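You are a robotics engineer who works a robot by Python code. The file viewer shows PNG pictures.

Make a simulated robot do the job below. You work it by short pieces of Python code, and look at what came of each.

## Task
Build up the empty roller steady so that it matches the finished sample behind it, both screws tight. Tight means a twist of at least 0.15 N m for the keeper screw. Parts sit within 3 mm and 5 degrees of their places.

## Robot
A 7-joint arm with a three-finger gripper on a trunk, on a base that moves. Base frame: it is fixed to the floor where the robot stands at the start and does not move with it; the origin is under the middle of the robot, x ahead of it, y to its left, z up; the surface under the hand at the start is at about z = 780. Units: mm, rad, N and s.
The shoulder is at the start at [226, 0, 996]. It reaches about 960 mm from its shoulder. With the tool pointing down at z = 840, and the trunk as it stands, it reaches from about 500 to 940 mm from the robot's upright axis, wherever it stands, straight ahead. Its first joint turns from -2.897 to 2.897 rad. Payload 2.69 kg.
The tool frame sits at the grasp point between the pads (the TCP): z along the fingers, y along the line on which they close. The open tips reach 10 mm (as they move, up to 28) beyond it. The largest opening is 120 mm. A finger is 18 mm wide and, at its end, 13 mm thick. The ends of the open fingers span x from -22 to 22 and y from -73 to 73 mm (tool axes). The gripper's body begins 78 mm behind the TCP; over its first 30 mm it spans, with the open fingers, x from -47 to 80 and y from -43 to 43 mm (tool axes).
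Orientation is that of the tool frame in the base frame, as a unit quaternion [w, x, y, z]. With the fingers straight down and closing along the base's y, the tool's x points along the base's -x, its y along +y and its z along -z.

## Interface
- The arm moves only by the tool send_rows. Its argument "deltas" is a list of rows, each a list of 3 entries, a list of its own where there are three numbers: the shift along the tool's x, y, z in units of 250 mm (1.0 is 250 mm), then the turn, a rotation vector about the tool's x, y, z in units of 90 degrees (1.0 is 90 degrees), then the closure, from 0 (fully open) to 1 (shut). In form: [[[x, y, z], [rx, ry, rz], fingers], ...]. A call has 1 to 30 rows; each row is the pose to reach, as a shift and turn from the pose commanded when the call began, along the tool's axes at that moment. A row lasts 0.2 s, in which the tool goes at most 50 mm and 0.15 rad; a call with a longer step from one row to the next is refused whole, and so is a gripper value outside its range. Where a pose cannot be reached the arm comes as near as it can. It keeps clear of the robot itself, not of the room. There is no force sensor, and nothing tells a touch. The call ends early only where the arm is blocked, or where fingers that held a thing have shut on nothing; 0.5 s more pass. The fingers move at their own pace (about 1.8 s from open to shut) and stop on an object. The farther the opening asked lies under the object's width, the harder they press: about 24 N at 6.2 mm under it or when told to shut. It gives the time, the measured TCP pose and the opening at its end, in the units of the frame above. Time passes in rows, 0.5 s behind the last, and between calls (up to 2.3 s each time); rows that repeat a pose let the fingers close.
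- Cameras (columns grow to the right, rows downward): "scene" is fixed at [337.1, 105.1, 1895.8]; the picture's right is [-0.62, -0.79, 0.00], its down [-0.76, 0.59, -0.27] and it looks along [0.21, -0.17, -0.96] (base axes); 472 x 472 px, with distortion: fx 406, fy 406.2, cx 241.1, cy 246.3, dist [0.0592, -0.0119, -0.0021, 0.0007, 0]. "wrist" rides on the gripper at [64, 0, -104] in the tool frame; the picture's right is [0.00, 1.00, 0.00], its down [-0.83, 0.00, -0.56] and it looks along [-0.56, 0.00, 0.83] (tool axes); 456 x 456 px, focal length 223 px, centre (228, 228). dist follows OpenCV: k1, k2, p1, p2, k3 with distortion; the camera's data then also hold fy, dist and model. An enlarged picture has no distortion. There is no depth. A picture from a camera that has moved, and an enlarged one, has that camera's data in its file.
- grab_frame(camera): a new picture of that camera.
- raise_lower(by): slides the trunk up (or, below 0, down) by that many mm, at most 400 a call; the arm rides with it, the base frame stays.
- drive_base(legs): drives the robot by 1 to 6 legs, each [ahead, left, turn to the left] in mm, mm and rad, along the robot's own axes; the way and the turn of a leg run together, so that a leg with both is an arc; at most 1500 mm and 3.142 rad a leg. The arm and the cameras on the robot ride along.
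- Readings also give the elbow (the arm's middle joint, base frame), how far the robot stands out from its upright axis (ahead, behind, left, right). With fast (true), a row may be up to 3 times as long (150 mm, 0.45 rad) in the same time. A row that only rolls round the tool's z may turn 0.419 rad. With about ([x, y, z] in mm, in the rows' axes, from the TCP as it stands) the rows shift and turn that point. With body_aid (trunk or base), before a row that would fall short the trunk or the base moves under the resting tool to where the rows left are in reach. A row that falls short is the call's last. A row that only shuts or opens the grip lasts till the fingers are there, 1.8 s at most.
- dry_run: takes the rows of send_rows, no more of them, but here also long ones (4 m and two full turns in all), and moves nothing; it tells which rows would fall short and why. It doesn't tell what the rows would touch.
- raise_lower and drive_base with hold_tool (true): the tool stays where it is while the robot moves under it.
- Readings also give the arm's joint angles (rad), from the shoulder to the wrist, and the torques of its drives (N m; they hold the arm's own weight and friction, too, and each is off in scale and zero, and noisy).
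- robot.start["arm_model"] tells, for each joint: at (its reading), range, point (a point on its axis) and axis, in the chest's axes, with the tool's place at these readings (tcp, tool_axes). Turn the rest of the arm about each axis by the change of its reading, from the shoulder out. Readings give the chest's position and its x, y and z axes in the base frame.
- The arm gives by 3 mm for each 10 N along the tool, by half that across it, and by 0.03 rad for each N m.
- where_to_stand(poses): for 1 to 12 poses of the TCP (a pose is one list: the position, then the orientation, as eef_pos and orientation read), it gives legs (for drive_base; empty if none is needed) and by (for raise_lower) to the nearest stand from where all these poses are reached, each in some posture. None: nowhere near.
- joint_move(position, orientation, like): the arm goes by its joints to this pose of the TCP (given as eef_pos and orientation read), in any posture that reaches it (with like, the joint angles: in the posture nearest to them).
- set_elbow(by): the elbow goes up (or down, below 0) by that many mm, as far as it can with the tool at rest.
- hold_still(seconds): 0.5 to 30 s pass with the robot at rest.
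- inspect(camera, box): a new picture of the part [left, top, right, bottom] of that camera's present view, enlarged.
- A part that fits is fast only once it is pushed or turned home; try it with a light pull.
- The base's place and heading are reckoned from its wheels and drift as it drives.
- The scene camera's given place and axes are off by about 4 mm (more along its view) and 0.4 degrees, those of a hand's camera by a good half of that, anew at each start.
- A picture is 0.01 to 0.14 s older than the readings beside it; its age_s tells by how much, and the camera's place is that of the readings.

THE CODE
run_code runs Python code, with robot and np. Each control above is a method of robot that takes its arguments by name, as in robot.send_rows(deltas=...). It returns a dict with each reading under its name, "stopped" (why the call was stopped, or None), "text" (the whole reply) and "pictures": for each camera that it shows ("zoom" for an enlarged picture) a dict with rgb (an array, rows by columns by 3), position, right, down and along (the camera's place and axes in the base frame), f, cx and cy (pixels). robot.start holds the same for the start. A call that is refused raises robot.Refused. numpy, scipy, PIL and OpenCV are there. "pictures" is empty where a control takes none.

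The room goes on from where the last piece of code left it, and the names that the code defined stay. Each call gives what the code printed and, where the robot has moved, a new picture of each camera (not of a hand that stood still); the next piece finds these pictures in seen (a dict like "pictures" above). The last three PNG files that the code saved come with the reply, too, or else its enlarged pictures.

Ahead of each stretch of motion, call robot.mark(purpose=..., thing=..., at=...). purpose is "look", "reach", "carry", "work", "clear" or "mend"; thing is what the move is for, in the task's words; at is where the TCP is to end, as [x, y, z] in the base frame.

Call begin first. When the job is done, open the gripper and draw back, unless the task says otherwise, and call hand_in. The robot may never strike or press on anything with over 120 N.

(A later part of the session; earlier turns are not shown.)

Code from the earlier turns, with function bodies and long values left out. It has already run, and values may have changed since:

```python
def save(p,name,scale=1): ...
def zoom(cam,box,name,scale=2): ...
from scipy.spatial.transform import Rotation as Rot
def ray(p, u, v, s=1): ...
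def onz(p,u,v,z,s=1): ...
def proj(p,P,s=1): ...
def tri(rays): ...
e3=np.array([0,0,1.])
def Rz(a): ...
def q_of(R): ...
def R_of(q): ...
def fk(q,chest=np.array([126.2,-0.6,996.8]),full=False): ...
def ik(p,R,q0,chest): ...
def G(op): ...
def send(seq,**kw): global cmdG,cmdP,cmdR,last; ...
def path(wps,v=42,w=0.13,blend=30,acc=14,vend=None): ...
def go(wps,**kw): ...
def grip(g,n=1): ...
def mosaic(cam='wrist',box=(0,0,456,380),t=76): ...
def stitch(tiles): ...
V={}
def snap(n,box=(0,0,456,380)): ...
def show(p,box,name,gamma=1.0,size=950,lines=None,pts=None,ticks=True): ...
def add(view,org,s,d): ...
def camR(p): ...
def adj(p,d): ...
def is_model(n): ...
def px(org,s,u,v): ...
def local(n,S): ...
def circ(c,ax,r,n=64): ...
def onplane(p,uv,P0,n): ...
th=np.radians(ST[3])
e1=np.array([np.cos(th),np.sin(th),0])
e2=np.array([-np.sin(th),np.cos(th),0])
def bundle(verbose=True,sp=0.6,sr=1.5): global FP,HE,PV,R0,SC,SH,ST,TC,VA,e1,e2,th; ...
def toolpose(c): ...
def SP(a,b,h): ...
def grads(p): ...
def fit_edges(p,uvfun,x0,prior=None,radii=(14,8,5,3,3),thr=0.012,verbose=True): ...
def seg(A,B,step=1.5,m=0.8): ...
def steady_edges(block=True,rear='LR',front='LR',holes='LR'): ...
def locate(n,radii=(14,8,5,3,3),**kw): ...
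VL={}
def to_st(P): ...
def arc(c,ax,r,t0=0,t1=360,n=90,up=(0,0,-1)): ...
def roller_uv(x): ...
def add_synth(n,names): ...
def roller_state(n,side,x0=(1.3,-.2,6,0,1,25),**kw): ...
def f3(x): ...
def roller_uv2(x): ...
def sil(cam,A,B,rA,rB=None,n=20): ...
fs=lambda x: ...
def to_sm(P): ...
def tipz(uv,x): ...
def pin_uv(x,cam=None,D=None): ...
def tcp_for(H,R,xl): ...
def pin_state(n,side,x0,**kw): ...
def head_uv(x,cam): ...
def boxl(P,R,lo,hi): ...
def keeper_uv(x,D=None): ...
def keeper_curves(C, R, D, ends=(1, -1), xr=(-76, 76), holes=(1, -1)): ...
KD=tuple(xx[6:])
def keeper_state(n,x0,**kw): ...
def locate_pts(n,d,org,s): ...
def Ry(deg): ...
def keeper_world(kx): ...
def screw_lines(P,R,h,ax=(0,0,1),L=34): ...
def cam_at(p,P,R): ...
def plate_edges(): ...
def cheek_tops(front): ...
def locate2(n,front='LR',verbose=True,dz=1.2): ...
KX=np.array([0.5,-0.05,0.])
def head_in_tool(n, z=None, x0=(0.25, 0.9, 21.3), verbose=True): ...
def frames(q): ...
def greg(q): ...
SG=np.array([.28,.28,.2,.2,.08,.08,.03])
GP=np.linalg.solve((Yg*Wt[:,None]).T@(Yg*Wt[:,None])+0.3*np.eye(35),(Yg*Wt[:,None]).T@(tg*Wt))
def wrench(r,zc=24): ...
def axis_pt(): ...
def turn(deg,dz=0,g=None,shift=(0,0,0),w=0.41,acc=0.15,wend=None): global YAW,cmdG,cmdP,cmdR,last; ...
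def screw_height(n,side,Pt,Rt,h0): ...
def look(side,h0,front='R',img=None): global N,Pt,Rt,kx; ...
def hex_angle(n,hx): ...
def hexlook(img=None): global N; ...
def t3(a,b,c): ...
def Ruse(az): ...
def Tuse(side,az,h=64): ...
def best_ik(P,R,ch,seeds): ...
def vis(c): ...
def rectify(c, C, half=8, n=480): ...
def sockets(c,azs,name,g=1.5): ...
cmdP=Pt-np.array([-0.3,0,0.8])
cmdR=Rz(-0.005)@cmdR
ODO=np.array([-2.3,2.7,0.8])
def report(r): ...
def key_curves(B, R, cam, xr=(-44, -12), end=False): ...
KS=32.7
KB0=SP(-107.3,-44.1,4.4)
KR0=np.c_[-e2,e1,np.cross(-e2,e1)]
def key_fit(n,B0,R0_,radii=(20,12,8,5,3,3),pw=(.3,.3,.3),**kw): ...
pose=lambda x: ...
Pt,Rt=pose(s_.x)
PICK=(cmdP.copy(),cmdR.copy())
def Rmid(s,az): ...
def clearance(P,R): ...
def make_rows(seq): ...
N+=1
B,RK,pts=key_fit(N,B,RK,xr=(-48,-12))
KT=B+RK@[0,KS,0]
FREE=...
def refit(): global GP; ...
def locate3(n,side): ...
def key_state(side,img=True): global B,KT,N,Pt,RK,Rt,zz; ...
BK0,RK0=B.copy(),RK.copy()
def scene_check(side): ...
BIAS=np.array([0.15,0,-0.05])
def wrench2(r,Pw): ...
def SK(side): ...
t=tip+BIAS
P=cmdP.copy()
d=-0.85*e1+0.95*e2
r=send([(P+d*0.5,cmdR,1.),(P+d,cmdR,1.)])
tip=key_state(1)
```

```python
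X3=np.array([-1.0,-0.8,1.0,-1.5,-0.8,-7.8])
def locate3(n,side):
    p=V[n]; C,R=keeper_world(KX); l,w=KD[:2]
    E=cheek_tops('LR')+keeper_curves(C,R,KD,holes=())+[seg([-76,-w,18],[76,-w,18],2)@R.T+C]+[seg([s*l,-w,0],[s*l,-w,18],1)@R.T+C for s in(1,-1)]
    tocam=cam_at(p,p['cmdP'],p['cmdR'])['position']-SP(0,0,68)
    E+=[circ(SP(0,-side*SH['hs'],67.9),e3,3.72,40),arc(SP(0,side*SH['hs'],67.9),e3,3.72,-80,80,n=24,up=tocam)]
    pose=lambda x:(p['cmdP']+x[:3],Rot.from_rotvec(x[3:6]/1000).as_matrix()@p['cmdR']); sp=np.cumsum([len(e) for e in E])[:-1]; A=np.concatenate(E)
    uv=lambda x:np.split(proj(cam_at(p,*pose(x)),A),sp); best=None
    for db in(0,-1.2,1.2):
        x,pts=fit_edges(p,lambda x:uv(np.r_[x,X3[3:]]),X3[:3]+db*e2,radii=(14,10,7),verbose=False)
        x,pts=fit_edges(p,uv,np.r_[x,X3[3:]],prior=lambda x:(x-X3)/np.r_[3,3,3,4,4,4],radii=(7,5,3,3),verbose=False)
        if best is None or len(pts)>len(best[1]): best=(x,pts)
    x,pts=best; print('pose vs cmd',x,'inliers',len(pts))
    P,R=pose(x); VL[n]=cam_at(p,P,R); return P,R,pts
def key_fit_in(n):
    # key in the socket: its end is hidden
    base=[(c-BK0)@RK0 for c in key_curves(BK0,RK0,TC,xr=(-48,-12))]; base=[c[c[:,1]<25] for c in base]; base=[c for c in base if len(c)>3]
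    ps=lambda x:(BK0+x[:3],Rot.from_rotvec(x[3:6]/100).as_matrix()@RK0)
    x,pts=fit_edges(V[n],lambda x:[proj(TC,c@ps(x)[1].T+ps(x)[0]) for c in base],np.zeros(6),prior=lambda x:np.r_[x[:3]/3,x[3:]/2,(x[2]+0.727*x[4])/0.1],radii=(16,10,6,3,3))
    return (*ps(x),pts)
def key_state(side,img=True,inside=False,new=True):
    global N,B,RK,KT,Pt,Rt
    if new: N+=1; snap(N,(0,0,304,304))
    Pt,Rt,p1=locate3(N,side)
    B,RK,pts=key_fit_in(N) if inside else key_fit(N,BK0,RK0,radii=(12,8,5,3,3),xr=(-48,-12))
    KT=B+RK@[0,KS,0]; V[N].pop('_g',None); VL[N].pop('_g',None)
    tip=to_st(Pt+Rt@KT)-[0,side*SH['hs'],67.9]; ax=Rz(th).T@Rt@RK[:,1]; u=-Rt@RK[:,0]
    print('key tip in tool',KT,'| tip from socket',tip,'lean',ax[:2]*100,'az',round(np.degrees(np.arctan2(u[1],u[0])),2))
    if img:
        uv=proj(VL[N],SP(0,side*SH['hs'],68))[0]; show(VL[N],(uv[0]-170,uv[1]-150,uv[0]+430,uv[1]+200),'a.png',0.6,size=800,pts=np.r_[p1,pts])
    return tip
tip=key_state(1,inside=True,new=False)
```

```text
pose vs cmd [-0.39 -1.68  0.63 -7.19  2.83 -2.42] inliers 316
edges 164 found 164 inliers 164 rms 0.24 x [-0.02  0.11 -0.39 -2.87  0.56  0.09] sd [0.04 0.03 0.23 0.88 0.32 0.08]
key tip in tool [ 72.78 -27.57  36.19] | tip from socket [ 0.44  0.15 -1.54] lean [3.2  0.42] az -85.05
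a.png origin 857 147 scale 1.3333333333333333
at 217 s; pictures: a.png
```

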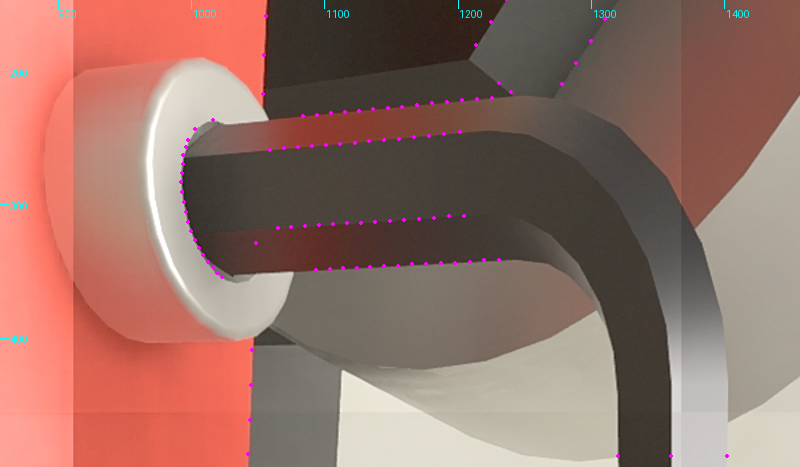

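```python
KT0=BK0+RK0@[0,KS,0]
P=cmdP.copy(); r=send([(P+0.7*e1-1.0*e3,cmdR,1.),(P+0.7*e1-2.6*e3,cmdR,1.)]); w_=wrench2(r,SK(1))
tip=key_state(1,inside=True)
def swing(deg,shift=(0,0,0),step=3.):
    C=cmdP+cmdR@KT0; n=int(np.ceil(abs(deg)/step)); sq=[]
    for k in range(1,n+1):
        R=Rz(-np.radians(deg)*k/n)@cmdR; sq.append((C+np.array(shift)*k/n-R@KT0,R,1.))
    return send(sq)
if tip[2]<-3.3:
    r=swing(9); w_=wrench2(r,SK(1)); tip=key_state(1,inside=True)
```

```text
t 218.1 stop None pos [613.2, -232.0, 900.6] err [-1.18  0.03  0.8 ] rot err mrad [-4.2   6.97 -1.3 ] open 6.1
  q [1.569, 1.848, -1.688, 2.018, -2.079, 0.426, -0.745] tau [-1.85, 16.18, 11.02, -0.53, -0.06, -1.77, -0.16]
  force [ 0.02  2.14 -0.56] twist -0.053 +- 0.098 dtau [-1.46  0.35 -0.17  1.08  0.25 -0.45  0.03]
pose vs cmd [-0.91 -1.53  0.83 -7.33  3.66 -1.53] inliers 315
edges 164 found 163 inliers 163 rms 0.26 x [-0.04  0.02 -0.51 -2.82  0.72 -0.06] sd [0.05 0.03 0.25 0.93 0.35 0.08]
key tip in tool [ 72.74 -27.67  36.06] | tip from socket [ 0.35  0.12 -3.97] lean [3.08 0.35] az -84.87
a.png origin 879 146 scale 1.3333333333333333
t 219.0 stop None pos [603.8, -231.0, 900.5] err [ 0.84 -1.52  0.7 ] rot err mrad [-7.04  1.78  8.57] open 6.5
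  q [1.571, 1.751, -1.611, 2.107, -2.297, 0.677, -0.522] tau [-0.77, 15.94, 11.21, -0.39, -0.44, -1.21, 0.05]
  force [-0.81  1.38  0.3 ] twist 0.332 +- 0.096 dtau [-0.38  0.49 -0.08  0.45  0.32 -0.23  0.24]
pose vs cmd [  0.9   -1.63   0.46 -11.79   4.36   2.88] inliers 302
edges 164 found 164 inliers 163 rms 0.24 x [-0.03 -0.48 -1.6  -3.39  2.23 -0.67] sd [0.04 0.03 0.23 0.92 0.31 0.08]
key tip in tool [ 72.84 -28.07  35.12] | tip from socket [ 0.83  0.08 -4.57] lean [ 3.75 -0.31] az -92.69
a.png origin 874 142 scale 1.3333333333333333
at 219 s; pictures: scene, wrist, a.png
```

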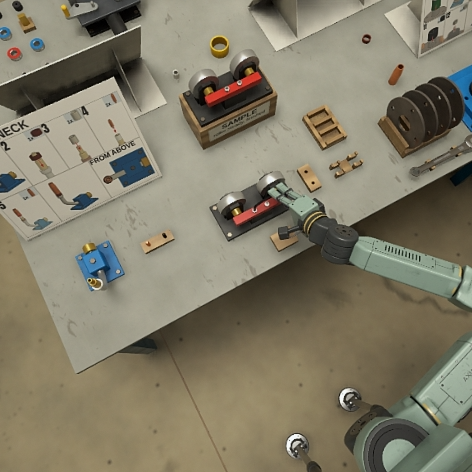

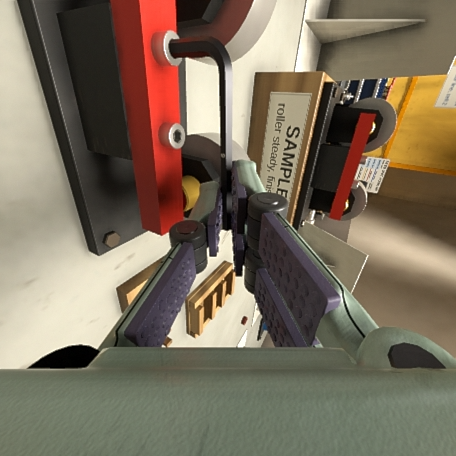

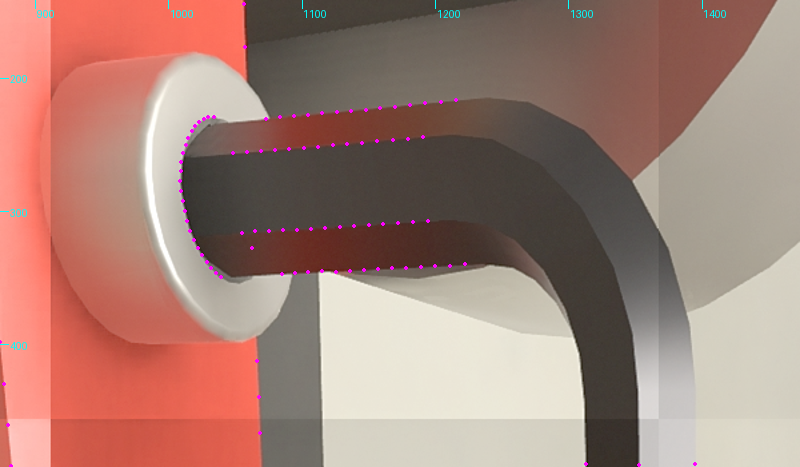

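```python
r=swing(7,step=2.5); w_=wrench2(r,SK(1)); X3=np.array([1,-1.6,.5,-12,4,4]); tip=key_state(1,inside=True)
```

```text
t 220.1 stop None pos [594.9, -228.3, 899.7] err [ 0.47 -2.02 -0.1 ] rot err mrad [-9.3   0.64 -1.48] open 6.5
  q [1.546, 1.714, -1.585, 2.171, -2.417, 0.876, -0.361] tau [-1.25, 14.95, 11.39, 0.62, -0.43, -1.12, -0.04]
  force [-2.5   2.07  0.44] twist 0.253 +- 0.095 dtau [-0.86 -0.33  0.25  1.16  0.69 -0.41  0.15]
pose vs cmd [  0.68  -1.84   0.14 -11.12   2.07  -2.95] inliers 277
edges 164 found 164 inliers 163 rms 0.27 x [-0.02 -0.39 -1.95 -3.41  2.69 -0.58] sd [0.04 0.03 0.23 0.93 0.31 0.08]
key tip in tool [ 72.96 -27.98  34.78] | tip from socket [ 0.95 -0.   -4.53] lean [ 4.08 -0.4 ] az -99.82
a.png origin 873 139 scale 1.3333333333333333
at 220 s; pictures: scene, wrist, a.png
```

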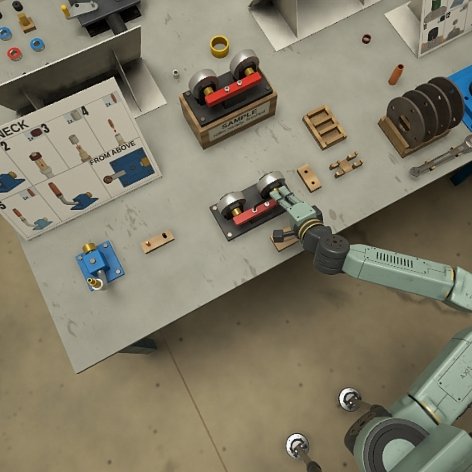

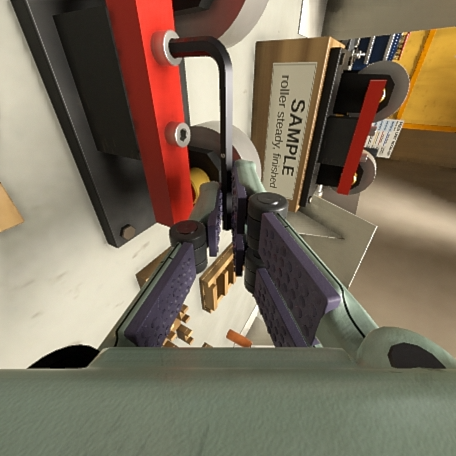

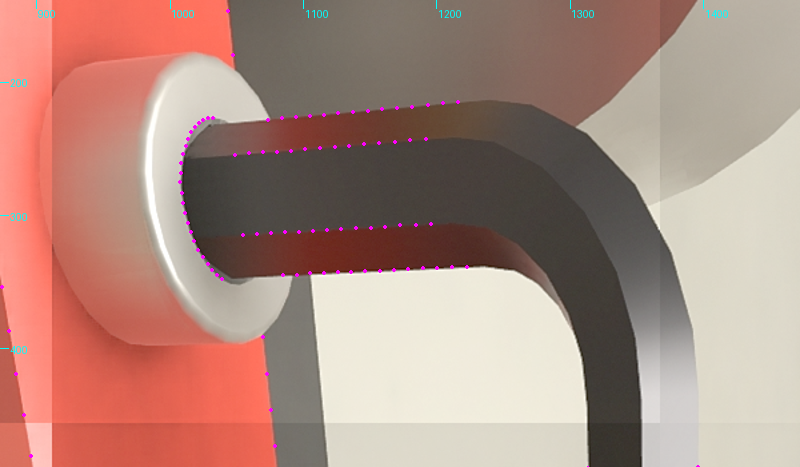

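```python
r=swing(10,shift=0.4*e1-0.3*e2,step=3.4); w_=wrench2(r,SK(1)); X3=np.array([.8,-1.7,.3,-11,3,0]); tip=key_state(1,inside=True)
```

```text
t 221.0 stop None pos [584.7, -222.0, 899.1] err [ 1.29 -1.69 -0.7 ] rot err mrad [-11.42  -0.21   2.15] open 6.5
  q [1.487, 1.7, -1.574, 2.229, -2.505, 1.122, -0.183] tau [-1.6, 15.55, 11.2, 1.68, -0.59, -0.69, 0.07]
  force [-5.12  3.23  1.22] twist 0.666 +- 0.097 dtau [-1.21  0.26  0.36  2.09  0.9  -0.3   0.26]
pose vs cmd [  0.86  -1.86   0.15 -15.85  -2.1    0.85] inliers 263
edges 164 found 163 inliers 163 rms 0.3 x [-0.04 -0.58 -2.28 -2.54  3.14 -0.84] sd [0.04 0.03 0.23 0.94 0.31 0.08]
key tip in tool [ 72.94 -28.32  34.2 ] | tip from socket [ 0.86 -0.15 -4.61] lean [ 3.78 -1.33] az -109.31
a.png origin 868 139 scale 1.3333333333333333
at 221 s; pictures: scene, wrist, a.png
```

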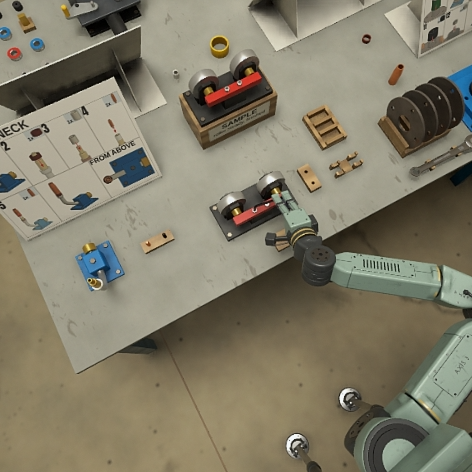

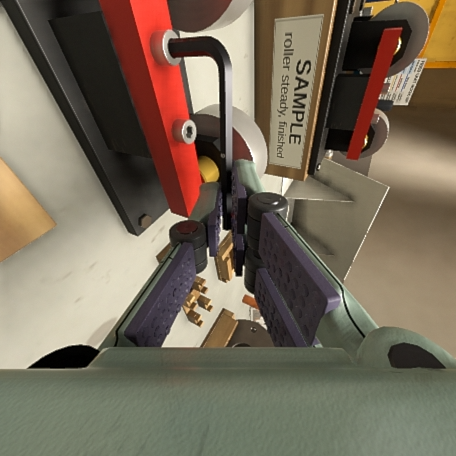

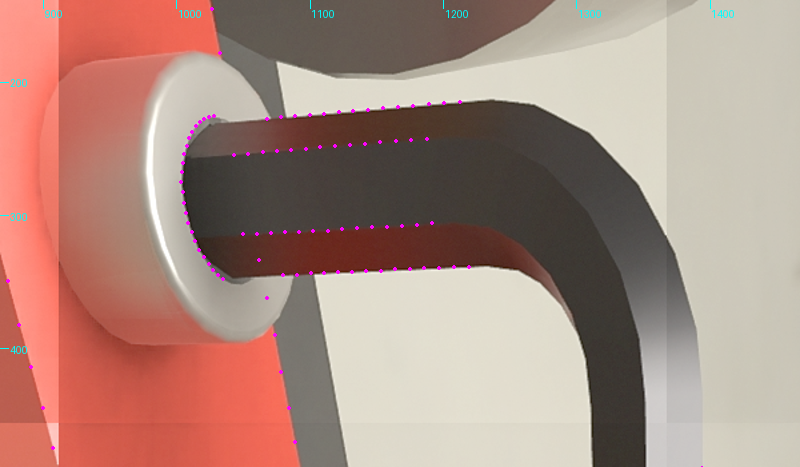

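```python
rL=r; PL=(cmdP.copy(),cmdR.copy())
r=swing(-3,shift=0.7*e1-0.3*e2); w_=wrench2(r,SK(1)); X3=np.array([-.5,-1.2,.5,-5,0,-5]); tip=key_state(1,inside=True)
```

```text
t 221.7 stop None pos [586.6, -223.8, 899.8] err [-0.74 -0.97 -0.  ] rot err mrad [-1.92  3.52 -5.48] open 6.5
  q [1.504, 1.7, -1.573, 2.215, -2.477, 1.059, -0.23] tau [-1.25, 15.45, 12.03, 0.52, -1.26, -1.41, -0.04]
  force [-0.56  2.1   1.73] twist -0.1 +- 0.095 dtau [-0.86  0.18  1.1   0.95  0.14 -0.93  0.15]
pose vs cmd [-1.18 -0.92  0.11 -7.9   4.46 -8.6 ] inliers 256
edges 164 found 164 inliers 164 rms 0.33 x [-0.01 -0.32 -1.49 -4.23  2.07 -0.46] sd [0.05 0.03 0.24 0.96 0.32 0.08]
key tip in tool [ 72.89 -27.76  35.47] | tip from socket [ 1.04 -0.16 -4.57] lean [ 4.63 -0.99] az -107.49
a.png origin 877 141 scale 1.3333333333333333
at 222 s; pictures: scene, wrist, a.png
```

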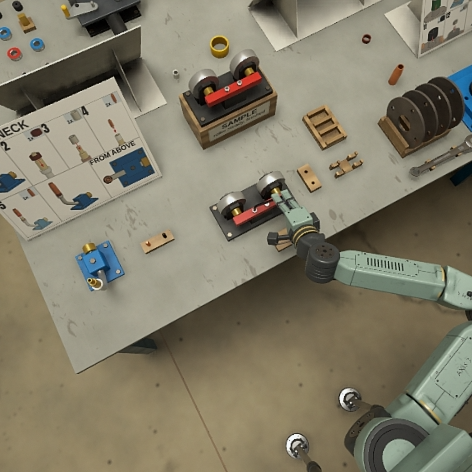

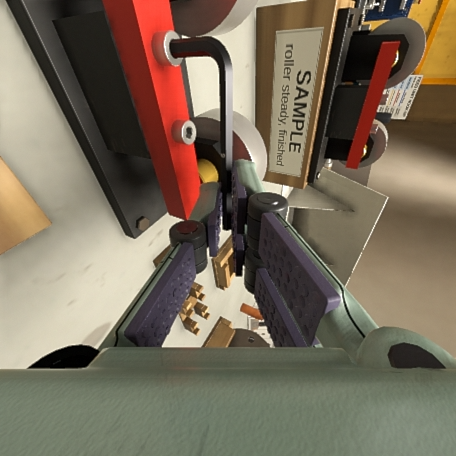

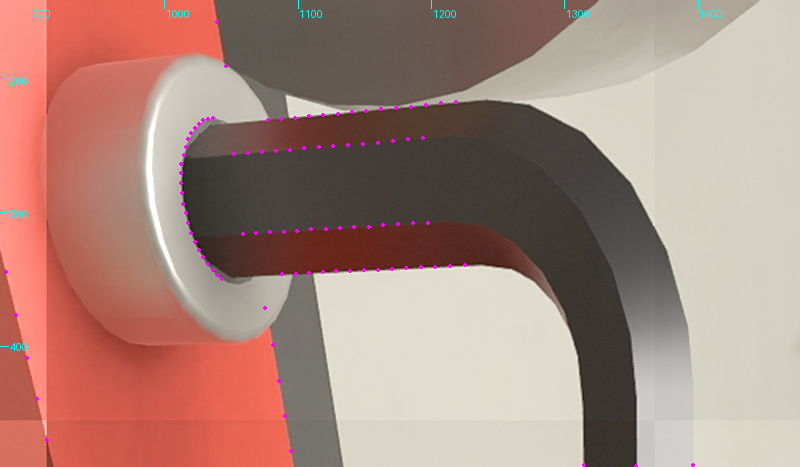

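```python
AZ=-99.6; KT=KT0.copy()
robot.mark(purpose='carry',thing='hex key',at=(Tuse(-1,AZ,64)-ODO).tolist())
P=cmdP.copy(); r=send([(P+1.5*e3,cmdR,1.),(P+4.5*e3,cmdR,1.),(P+9*e3,cmdR,1.)]); w_=wrench2(r,SK(1)); X3=np.array([-1.0,-0.8,0.5,-1.5,-0.8,-7.8])
tip=key_state(1)
if tip[2]>2.5:
    FREE.append(r['time']); BK0,RK0=B.copy(),RK.copy(); KT0=KT.copy()
    Tp=Tuse(-1,AZ,67.9+3.5)+np.array([1.0,0.7,-0.3])
    r=go([((cmdP+Tp)/2+6*e3,Rz(np.radians(4))@cmdR,1.),(Tp,Ruse(AZ),1.)],v=12,acc=6,vend=4,blend=12,w=0.1)
    FREE.append(r['time']); refit(); wrench2(r,SK(-1))
    tip=key_state(-1); c,z=scene_check(-1)
    sockets(c,(-108,-100),'c.png')
```

```text
t 222.8 stop None pos [587.1, -223.8, 908.8] err [-0.24 -0.97 -0.  ] rot err mrad [ 3.13 -0.48 -3.87] open 6.3
  q [1.51, 1.71, -1.552, 2.211, -2.45, 1.054, -0.239] tau [-0.34, 14.83, 10.71, -0.5, -1.3, -0.58, -0.13]
  force [ 0.33  0.47 -0.55] twist 0.082 +- 0.093 dtau [ 0.05 -0.41 -0.24  0.1   0.09 -0.07  0.06]
pose vs cmd [-0.42 -1.11  0.83 -1.66  0.23 -6.76] inliers 313
edges 225 found 224 inliers 223 rms 0.34 x [-0.01 -0.1  -0.91 -0.01  1.52 -0.08] sd [0.03 0.03 0.23 0.23 0.22 0.09]
key tip in tool [ 72.9  -28.27  34.87] | tip from socket [1.08 0.24 5.57] lean [0.78 0.36] az -107.78
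a.png origin 773 153 scale 1.3333333333333333
t 224.2 stop None pos [591.0, -267.9, 907.9] err [ 0.34 -1.85  0.75] rot err mrad [ 1.15  2.29 -6.84] open 6.3
  q [1.623, 1.738, -1.581, 2.11, -2.311, 0.744, -0.485] tau [-0.29, 16.02, 11.19, -0.79, -0.81, -0.94, -0.19]
31 [0.25 0.29 0.12 0.17 0.05 0.06 0.03] [-0.09 -0.53  0.09 -0.02 -0.02 -0.02  0.01]
  force [-0.5  -0.15  0.19] twist 0.011 +- 0.094 dtau [ 0.09  0.53 -0.09  0.02  0.02  0.02 -0.01]
pose vs cmd [-0.59 -2.16  1.4  -2.84  0.32 -7.14] inliers 250
edges 225 found 225 inliers 224 rms 0.35 x [ 0.01  0.04 -0.09 -0.11  0.07  0.  ] sd [0.03 0.02 0.26 0.26 0.18 0.07]
key tip in tool [ 72.92 -28.21  34.81] | tip from socket [ 1.16 -1.59  4.48] lean [0.81 0.38] az -99.36
a.png origin 778 119 scale 1.3333333333333333
b.png origin 279 189 scale 10.0
at 224 s; pictures: scene, wrist, a.png, b.png, c.png
```

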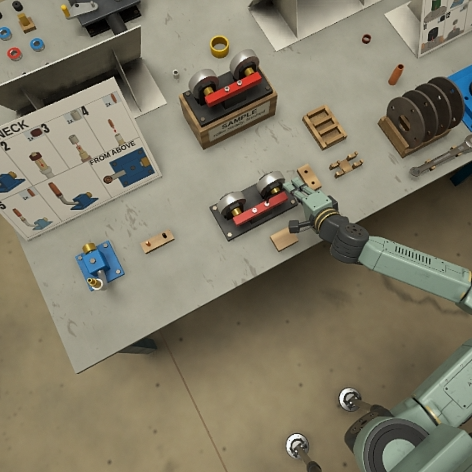

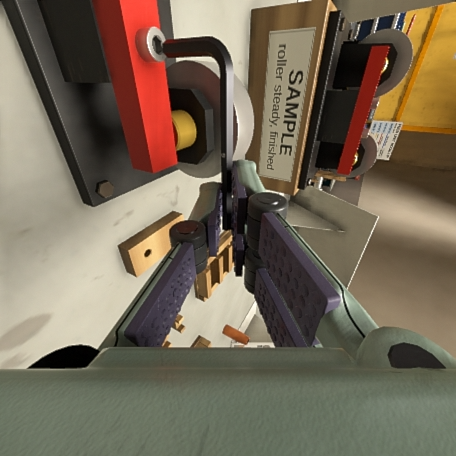

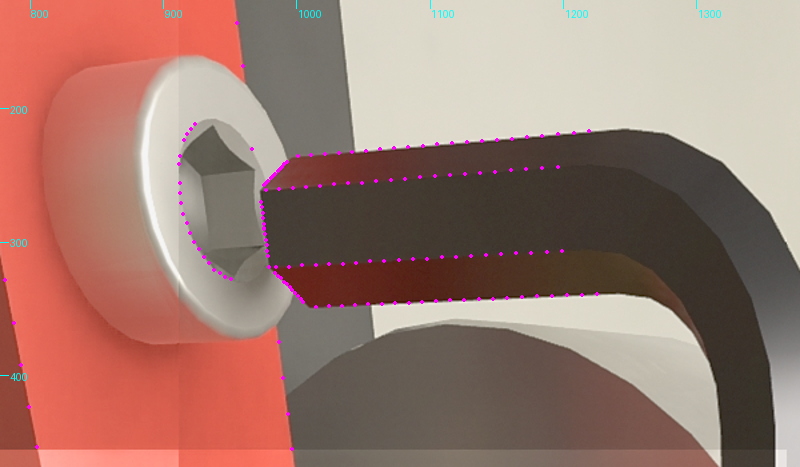

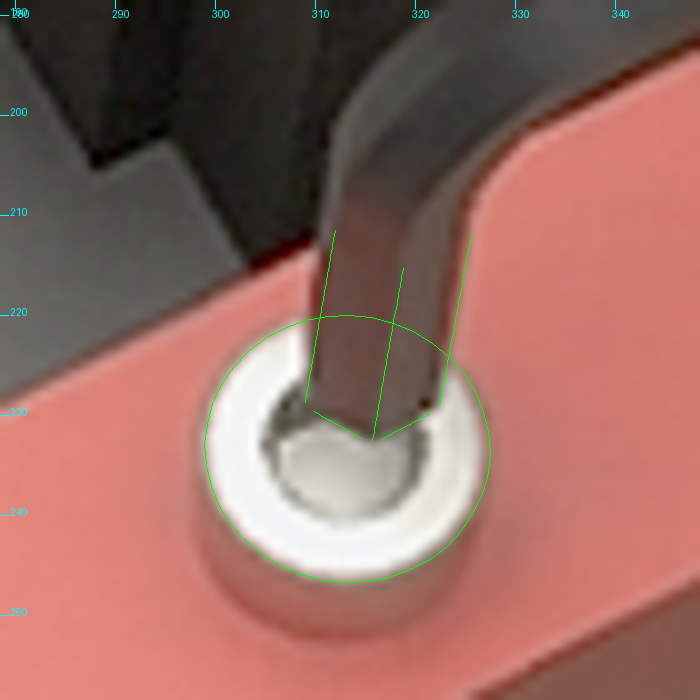

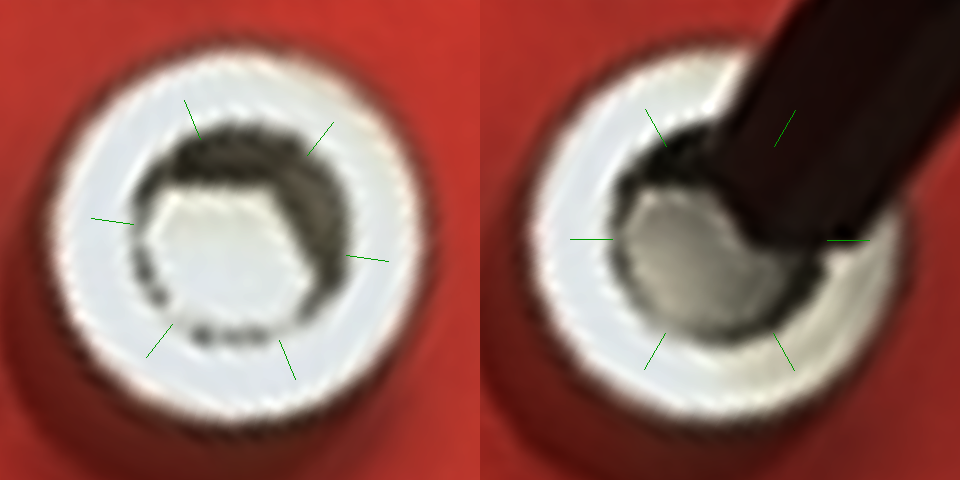

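```python
d=-1.0*e1+1.45*e2-(tip[2]-1.2)*e3
P=cmdP.copy(); r=send([(P+d+1.5*e3,cmdR,1.),(P+d,cmdR,1.)]); wrench2(r,SK(-1)); X3=np.array([-0.6,-2,1,-2.5,0,-7])
tip=key_state(-1)
```

```text
t 224.8 stop None pos [589.1, -265.3, 905.8] err [-0.82 -0.84  1.93] rot err mrad [-2.26 -0.59 -7.01] open 6.3
  q [1.621, 1.73, -1.587, 2.121, -2.328, 0.754, -0.475] tau [-0.62, 15.35, 11.3, -0.72, -0.83, -0.87, -0.16]
  force [ 0.3   0.24 -0.17] twist 0.075 +- 0.094 dtau [-0.24 -0.08  0.05 -0.01  0.02  0.07  0.02]
pose vs cmd [-1.05 -1.13  1.2  -3.13  0.7  -7.58] inliers 255
edges 225 found 223 inliers 217 rms 0.38 x [-0.    0.05 -0.11 -0.07  0.08  0.01] sd [0.03 0.03 0.25 0.25 0.18 0.08]
key tip in tool [ 72.91 -28.21  34.78] | tip from socket [-0.48  0.78  0.98] lean [0.74 0.36] az -99.39
a.png origin 830 157 scale 1.3333333333333333
at 225 s; pictures: scene, wrist, a.png
```

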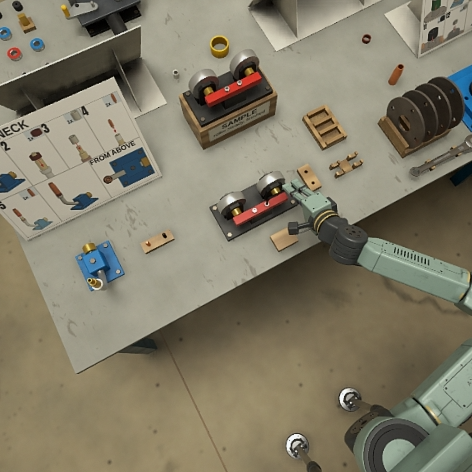

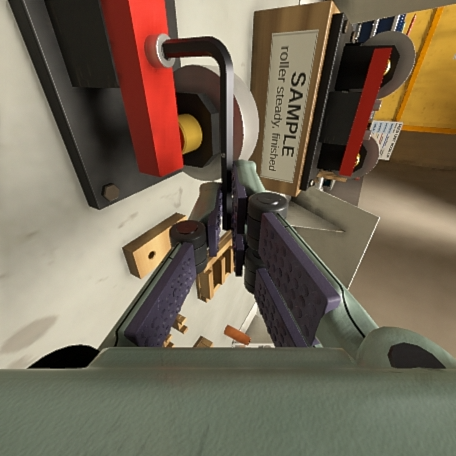

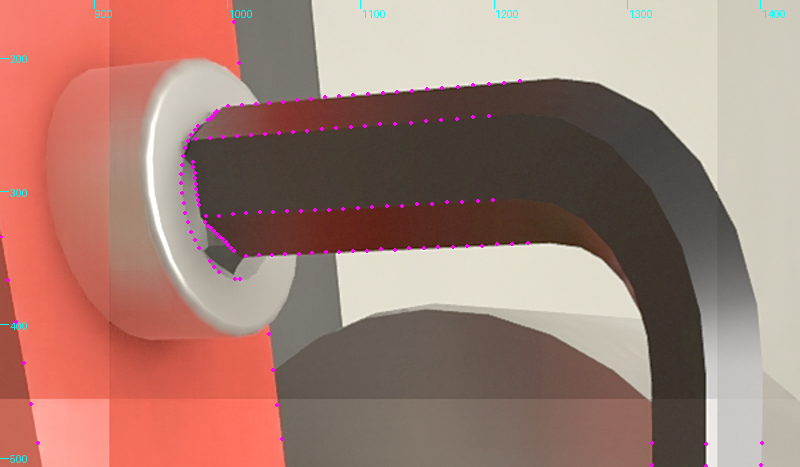

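```python
FREE.append(r['time']); refit()
robot.mark(purpose='work',thing='second keeper screw',at=(cmdP-5*e3-ODO).tolist())
P=cmdP.copy(); d=0.27*e1-0.5*e2
r=send([(P+d-0.4*e3,cmdR,1.),(P+d-1.4*e3,cmdR,1.),(P+d-2.6*e3,cmdR,1.)]); w_=wrench2(r,SK(-1)); X3=np.array([-0.9,-1.5,1.3,-3,0,-7])
tip=key_state(-1,inside=True)
```

```text
32 [0.25 0.29 0.12 0.17 0.05 0.06 0.03] [ 0.23  0.07 -0.05  0.01 -0.01 -0.06 -0.02]
t 225.8 stop None pos [588.0, -265.5, 902.8] err [-2.1  -0.51  1.53] rot err mrad [ 2.7  -2.23 -7.28] open 6.3
  q [1.623, 1.721, -1.588, 2.121, -2.335, 0.752, -0.471] tau [-0.62, 14.72, 9.66, -0.18, -0.61, -0.92, -0.33]
  force [ 0.71  0.63 -2.87] twist -0.124 +- 0.095 dtau [-0.23 -0.71 -1.61  0.44  0.23  0.02 -0.15]
pose vs cmd [-1.44 -1.36  1.77  0.07 -2.41 -9.25] inliers 246
edges 164 found 164 inliers 164 rms 0.3 x [ 0.02  0.3  -0.23 -2.42  0.3   0.31] sd [0.04 0.03 0.23 0.93 0.31 0.08]
key tip in tool [ 73.06 -27.56  35.32] | tip from socket [ 0.47  0.24 -0.45] lean [3.35 1.08] az -99.44
a.png origin 844 145 scale 1.3333333333333333
at 226 s; pictures: scene, wrist, a.png
```

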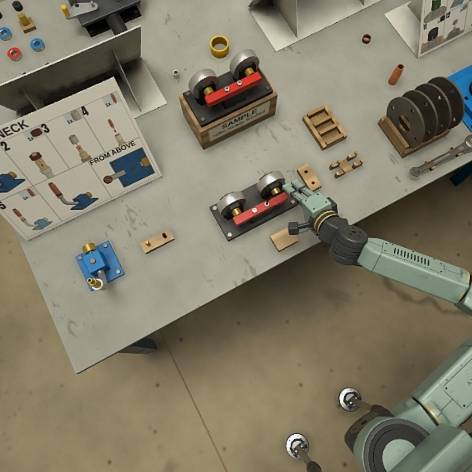

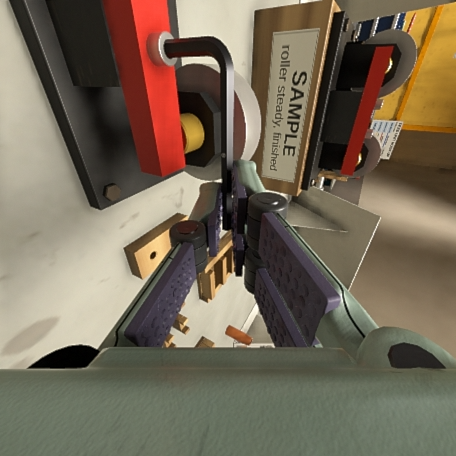

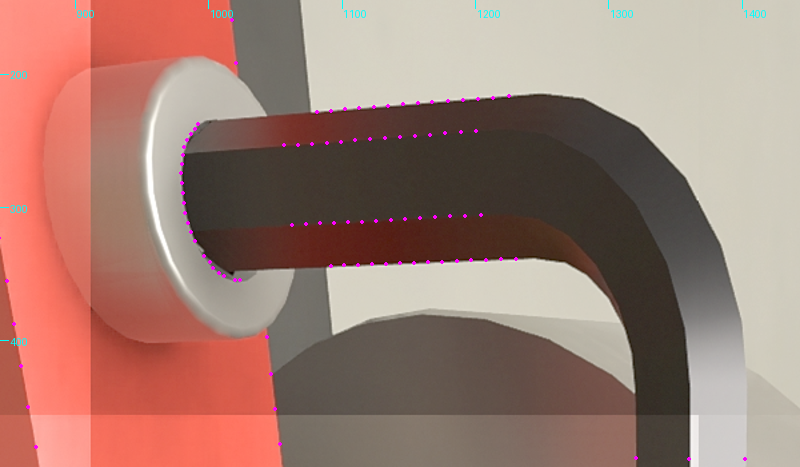

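```python
P=cmdP.copy(); d=0.15*e1-0.55*e2
r=send([(P+d,cmdR,1.)]); w_=wrench2(r,SK(-1))
tip=key_state(-1,inside=True)
```

```text
t 226.1 stop None pos [588.0, -265.7, 902.6] err [-2.16 -0.14  1.33] rot err mrad [ 2.7  -2.23 -7.28] open 6.3
  q [1.623, 1.721, -1.588, 2.119, -2.337, 0.752, -0.471] tau [-0.88, 14.74, 9.95, 0.1, -0.59, -0.69, -0.31]
  force [-0.22  0.85 -2.52] twist 0.074 +- 0.095 dtau [-0.49 -0.71 -1.33  0.72  0.25  0.24 -0.13]
pose vs cmd [-1.5  -0.91  1.53  1.12 -2.33 -9.46] inliers 239
edges 164 found 164 inliers 164 rms 0.29 x [ 0.03  0.41 -0.21 -2.76  0.27  0.49] sd [0.05 0.03 0.24 0.92 0.33 0.08]
key tip in tool [ 73.11 -27.39  35.43] | tip from socket [ 0.66  0.22 -0.52] lean [3.66 1.31] az -99.52
a.png origin 845 144 scale 1.3333333333333333
at 226 s; pictures: scene, wrist, a.png
```

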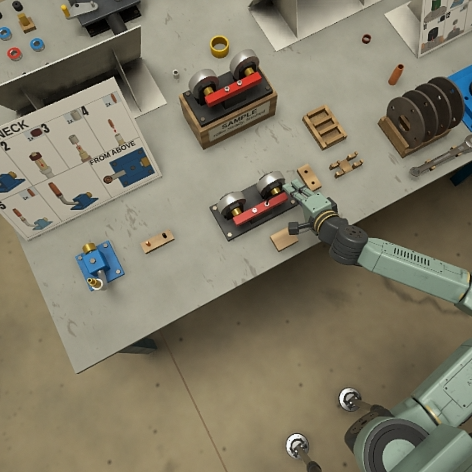

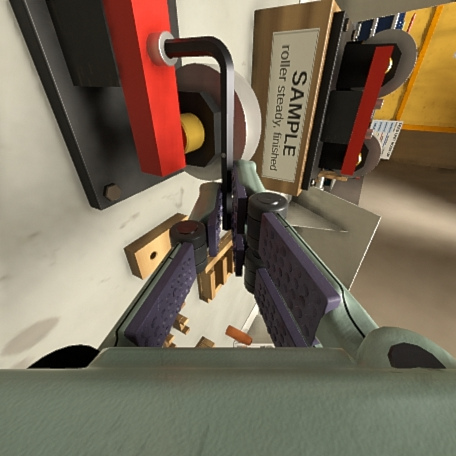

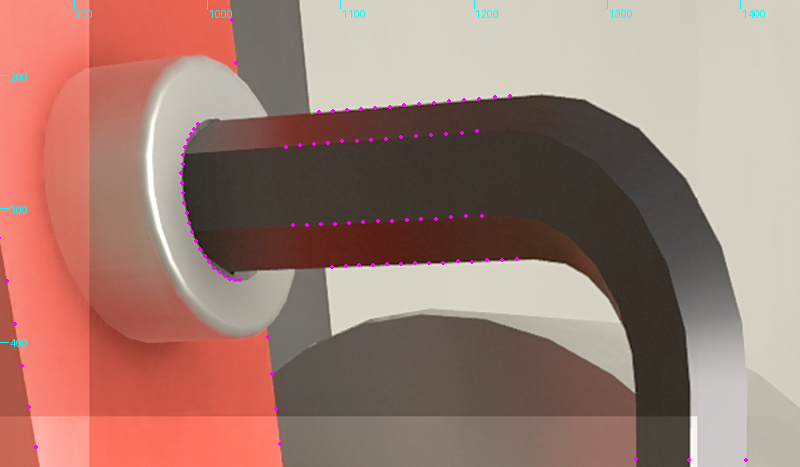

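```python
r=swing(1.5,shift=-0.65*e2+0.1*e1); w_=wrench2(r,SK(-1))
tip=key_state(-1,inside=True)
```

```text
t 226.6 stop None pos [587.1, -265.0, 902.1] err [-1.25  0.46  0.83] rot err mrad [-4.44  3.34 -2.  ] open 6.3
  q [1.618, 1.721, -1.587, 2.129, -2.353, 0.785, -0.45] tau [-0.28, 15.63, 11.15, -1.11, -0.88, -0.61, -0.23]
  force [ 0.21 -0.66 -0.29] twist 0.014 +- 0.095 dtau [ 0.11  0.21 -0.09 -0.49  0.01  0.27 -0.05]
pose vs cmd [-0.78 -0.48  1.18 -6.21  1.93 -1.75] inliers 233
edges 164 found 164 inliers 164 rms 0.3 x [ 0.04  0.35 -0.22 -3.33  0.28  0.4 ] sd [0.04 0.03 0.24 0.94 0.31 0.08]
key tip in tool [ 73.09 -27.35  35.58] | tip from socket [ 0.87 -0.14 -1.54] lean [3.96 0.37] az -100.55
a.png origin 853 138 scale 1.3333333333333333
at 227 s; pictures: scene, wrist, a.png
```

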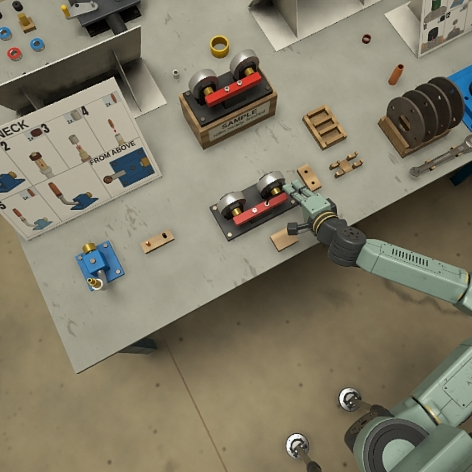

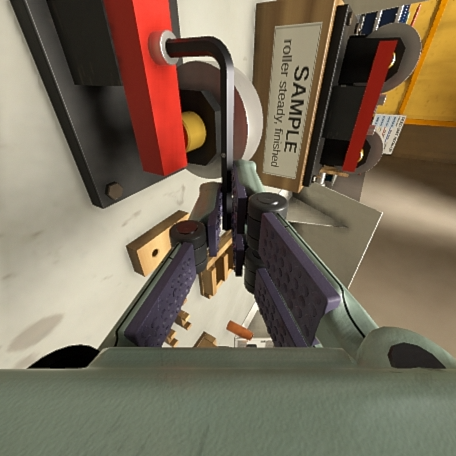

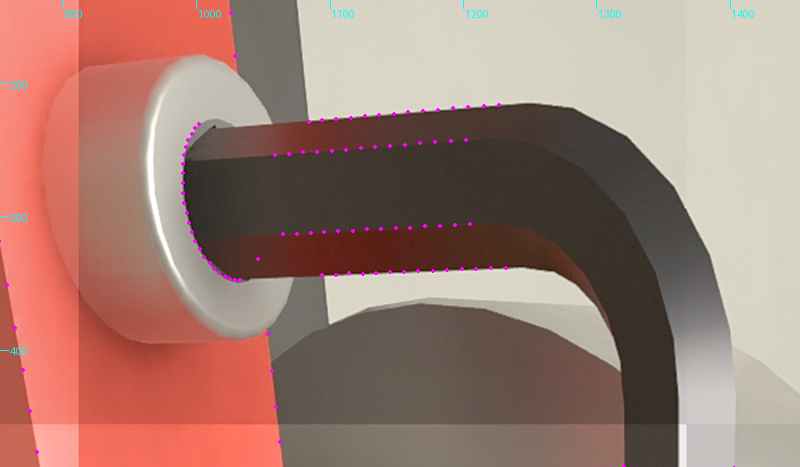

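```python
P=cmdP.copy(); r=send([(P+0.1*e2-1.2*e3,cmdR,1.),(P+0.1*e2-2.6*e3,cmdR,1.)]); w_=wrench2(r,SK(-1)); X3=np.array([-0.8,-0.6,1.1,-6,2,-2])
tip=key_state(-1,inside=True)
if tip[2]<-3.3:
    r=swing(15,shift=0.3*e1); w_=wrench2(r,SK(-1)); X3=np.array([.6,-0.8,.5,-11,2,0]); tip=key_state(-1,inside=True)
```

```text
t 227.3 stop None pos [587.5, -264.9, 898.5] err [-0.86  0.46 -0.17] rot err mrad [-0.9   1.77  0.18] open 6.3
  q [1.618, 1.712, -1.592, 2.128, -2.36, 0.782, -0.45] tau [0.14, 16.2, 10.83, -0.99, -0.92, -0.49, -0.18]
  force [-0.38 -0.9  -0.27] twist 0.149 +- 0.095 dtau [ 0.53  0.76 -0.42 -0.47 -0.03  0.4   0.  ]
pose vs cmd [-0.66 -0.66  0.44 -3.68  2.28 -1.03] inliers 241
edges 164 found 164 inliers 163 rms 0.28 x [ 0.02  0.37 -0.29 -3.32  0.38  0.43] sd [0.05 0.03 0.25 0.94 0.34 0.08]
key tip in tool [ 73.11 -27.33  35.5 ] | tip from socket [ 0.88 -0.05 -4.67] lean [3.87 0.7 ] az -100.46
a.png origin 884 137 scale 1.3333333333333333
t 228.6 stop None pos [572.7, -254.9, 900.1] err [0.74 0.47 1.43] rot err mrad [-8.85  1.24  9.02] open 6.3
  q [1.531, 1.688, -1.569, 2.22, -2.508, 1.154, -0.176] tau [1.49, 16.17, 10.0, -1.36, -1.03, 0.79, -0.02]
  force [-2.72 -1.98 -0.27] twist 0.662 +- 0.097 dtau [ 1.88  0.84 -0.79 -1.05  0.37  1.21  0.16]
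pose vs cmd [  0.48  -0.9    1.02 -11.67   0.04   6.95] inliers 198
edges 164 found 164 inliers 164 rms 0.31 x [ 0.05 -0.25 -0.99 -2.38  1.33 -0.42] sd [0.04 0.03 0.23 0.95 0.31 0.08]
key tip in tool [ 73.05 -28.12  34.54] | tip from socket [ 0.78 -0.13 -4.64] lean [ 3.39 -1.06] az -114.3
a.png origin 873 139 scale 1.3333333333333333
at 229 s; pictures: scene, wrist, a.png
```

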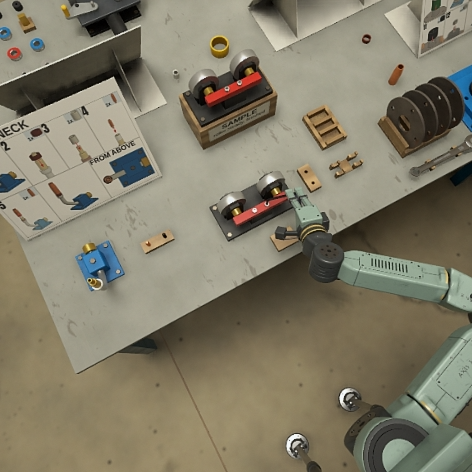

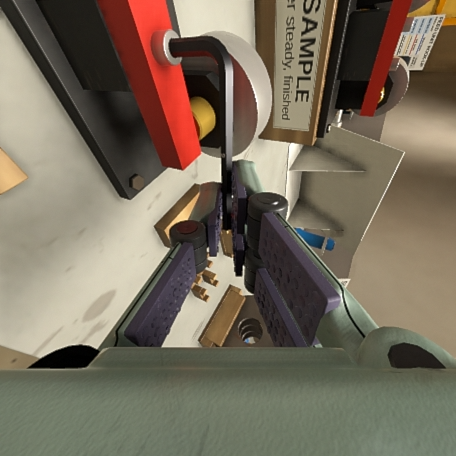

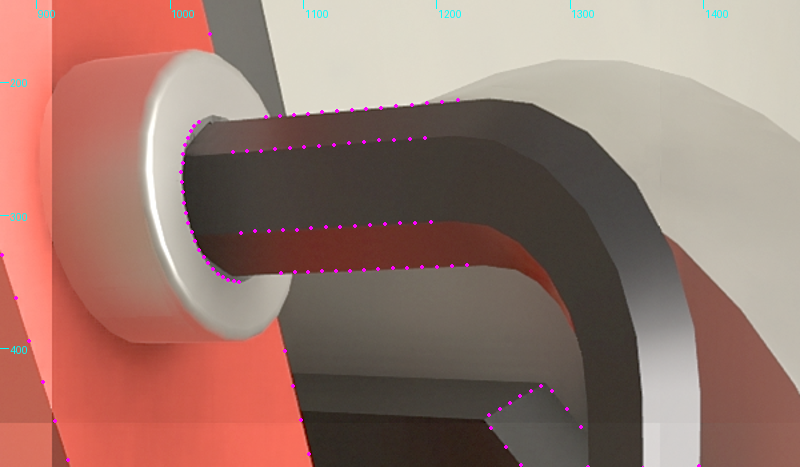

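```python
r=swing(4,shift=0.2*e2); w_=wrench2(r,SK(-1)); X3=np.array([.5,-0.9,1,-12,0,7]); tip=key_state(-1,inside=True)
r=swing(-3,shift=0.4*e1); w_=wrench2(r,SK(-1)); X3=np.array([-.8,-0.9,.6,-6,2,-5]); tip=key_state(-1,inside=True)
```

```text
t 229.4 stop None pos [569.0, -254.1, 900.3] err [ 0.97 -2.31  1.63] rot err mrad [-9.44  0.01  6.46] open 6.3
  q [1.494, 1.691, -1.571, 2.231, -2.524, 1.255, -0.108] tau [2.57, 16.12, 9.81, -1.17, -1.07, 1.02, 0.04]
  force [-4.15 -2.46  0.29] twist 0.708 +- 0.098 dtau [ 2.96  0.7  -0.84 -0.85  0.42  1.32  0.22]
pose vs cmd [  0.9   -1.47   0.99 -12.21   1.09   6.52] inliers 198
edges 164 found 164 inliers 164 rms 0.32 x [ 0.01 -0.47 -1.69 -2.17  2.3  -0.73] sd [0.04 0.04 0.23 0.96 0.31 0.09]
key tip in tool [ 73.09 -28.37  33.78] | tip from socket [ 0.58 -0.11 -4.57] lean [ 3.17 -1.07] az -117.75
a.png origin 868 137 scale 1.3333333333333333
t 229.9 stop None pos [571.9, -254.5, 899.9] err [ 0.53 -0.08  1.23] rot err mrad [-5.13  2.02  0.06] open 5.8
  q [1.518, 1.688, -1.567, 2.222, -2.505, 1.189, -0.155] tau [1.15, 16.74, 11.26, -1.44, -1.87, 0.43, -0.14]
  force [-1.46 -2.76  1.99] twist 0.116 +- 0.096 dtau [ 1.54  1.37  0.51 -1.13 -0.44  0.82  0.04]
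pose vs cmd [-0.69 -0.98  0.58 -5.86  5.14 -2.01] inliers 196
edges 164 found 164 inliers 164 rms 0.33 x [ 0.09 -0.01 -1.41 -3.92  1.88  0.  ] sd [0.05 0.04 0.25 0.96 0.32 0.09]
key tip in tool [ 73.31 -27.6   34.54] | tip from socket [ 0.7  -0.15 -4.55] lean [ 4.45 -0.5 ] az -115.65
a.png origin 878 134 scale 1.3333333333333333
at 230 s; pictures: scene, wrist, a.png
```

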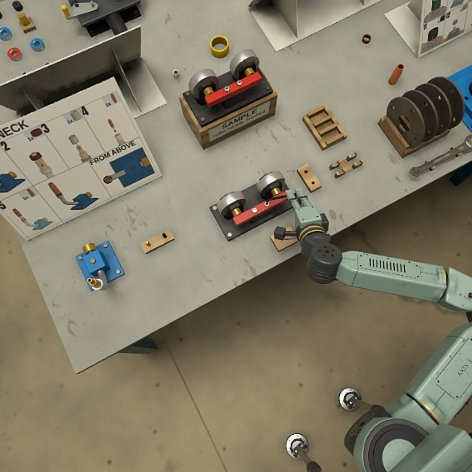

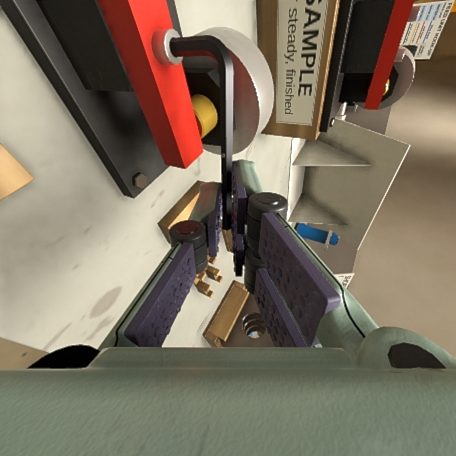

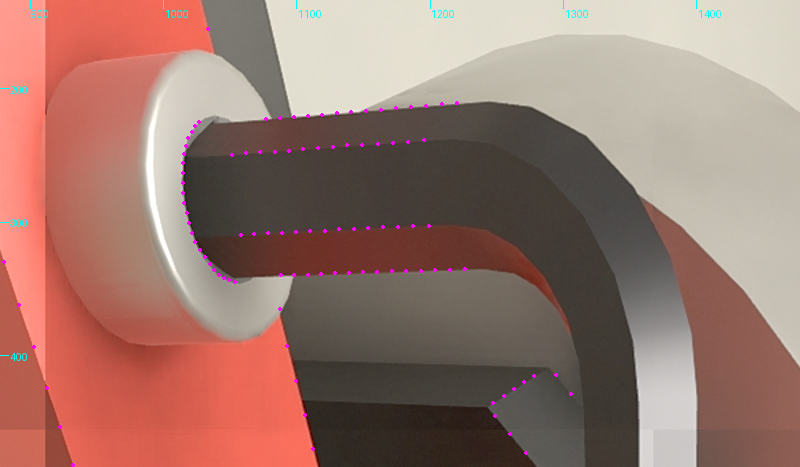

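```python
robot.mark(purpose='carry',thing='hex key',at=(PICK[0]-ODO).tolist())
P=cmdP+0.4*e2+0.2*e1; r=send([(P+1.2*e3,cmdR,1.),(P+4.5*e3,cmdR,1.),(P+10*e3,cmdR,1.)]); w_=wrench2(r,SK(-1)); X3=np.array([-.6,-1.2,.8,-2,0,-7])
tip=key_state(-1); print(B,RK.round(3))
AZ=-116.
# key's rest pose on the block, with the present grip
Rput=KR0@RK.T; Rput=Rz(0.004)@Rput; Tput=KB0+0.8*e2-Rput@B+np.array([1.3,-0.5,0]); print(Tput-PICK[0],1000*Rot.from_matrix(Rput@PICK[1].T).as_rotvec())
wps=[(cmdP+16*e3-5*e1,Rmid(0.97,AZ),1.),(SP(-75,-30,125),Rmid(0.62,AZ),1.),(SP(-100,15,85),Rmid(0.3,AZ),1.),(Tput+2*e2+22*e3,Rput,1.),(Tput+4*e3,Rput,1.)]
sq=path(wps,v=30,w=0.147,acc=10,vend=7,blend=[8,50,50,9]); print(len(sq))
cl=[clearance(s[0],s[1]) for s in sq]
for k in cl[0]: print(k,[round(float(c[k])) for c in cl])
print(robot.dry_run(deltas=make_rows(sq[:30]))['text'])
```

```text
t 230.9 stop None pos [571.8, -256.1, 910.3] err [ 0.16 -2.04  1.63] rot err mrad [-3.75  1.69 -2.32] open 5.8
  q [1.524, 1.702, -1.543, 2.22, -2.477, 1.192, -0.166] tau [-0.83, 15.43, 10.52, -0.81, -1.43, -0.48, -0.11]
  force [ 1.7   0.49 -0.84] twist 0.09 +- 0.093 dtau [-0.44  0.09 -0.23 -0.28 -0.   -0.07  0.07]
pose vs cmd [-1.38 -2.32  1.93 -5.27  3.37 -2.29] inliers 245
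edges 225 found 225 inliers 224 rms 0.32 x [ 0.1   0.03 -1.22 -0.84  1.48  0.04] sd [0.04 0.03 0.3  0.32 0.22 0.08]
key tip in tool [ 73.25 -28.1   33.88] | tip from socket [-0.26 -0.97  6.83] lean [1.63 0.33] az -115.89
a.png origin 765 125 scale 1.3333333333333333
[72.79 -0.03 17.11] [[ 1.    0.01 -0.02]
 [ 0.   -0.86 -0.51]
 [-0.03  0.51 -0.86]]
[-0.47  0.46 -1.22] [ 20.42 -18.91  18.09]
24
keeper [18, 30, 38, 42, 45, 48, 51, 53, 55, 55, 54, 54, 54, 52, 44, 36, 29, 28, 35, 45, 54, 61, 62, 62]
cheek [34, 42, 47, 52, 58, 64, 70, 76, 79, 78, 75, 72, 68, 65, 62, 61, 63, 68, 76, 86, 95, 102, 103, 103]
roller [42, 44, 48, 51, 53, 56, 61, 65, 68, 68, 67, 66, 64, 62, 62, 65, 70, 78, 86, 96, 105, 112, 113, 113]
block [107, 111, 105, 101, 99, 97, 96, 92, 88, 82, 76, 69, 61, 55, 48, 44, 42, 41, 35, 26, 17, 10, 1, 0]
table [100, 113, 114, 113, 112, 111, 110, 107, 103, 98, 91, 84, 77, 70, 63, 57, 51, 45, 40, 34, 30, 25, 14, 7]
every row is in reach
at 231 s; pictures: scene, wrist, a.png
```

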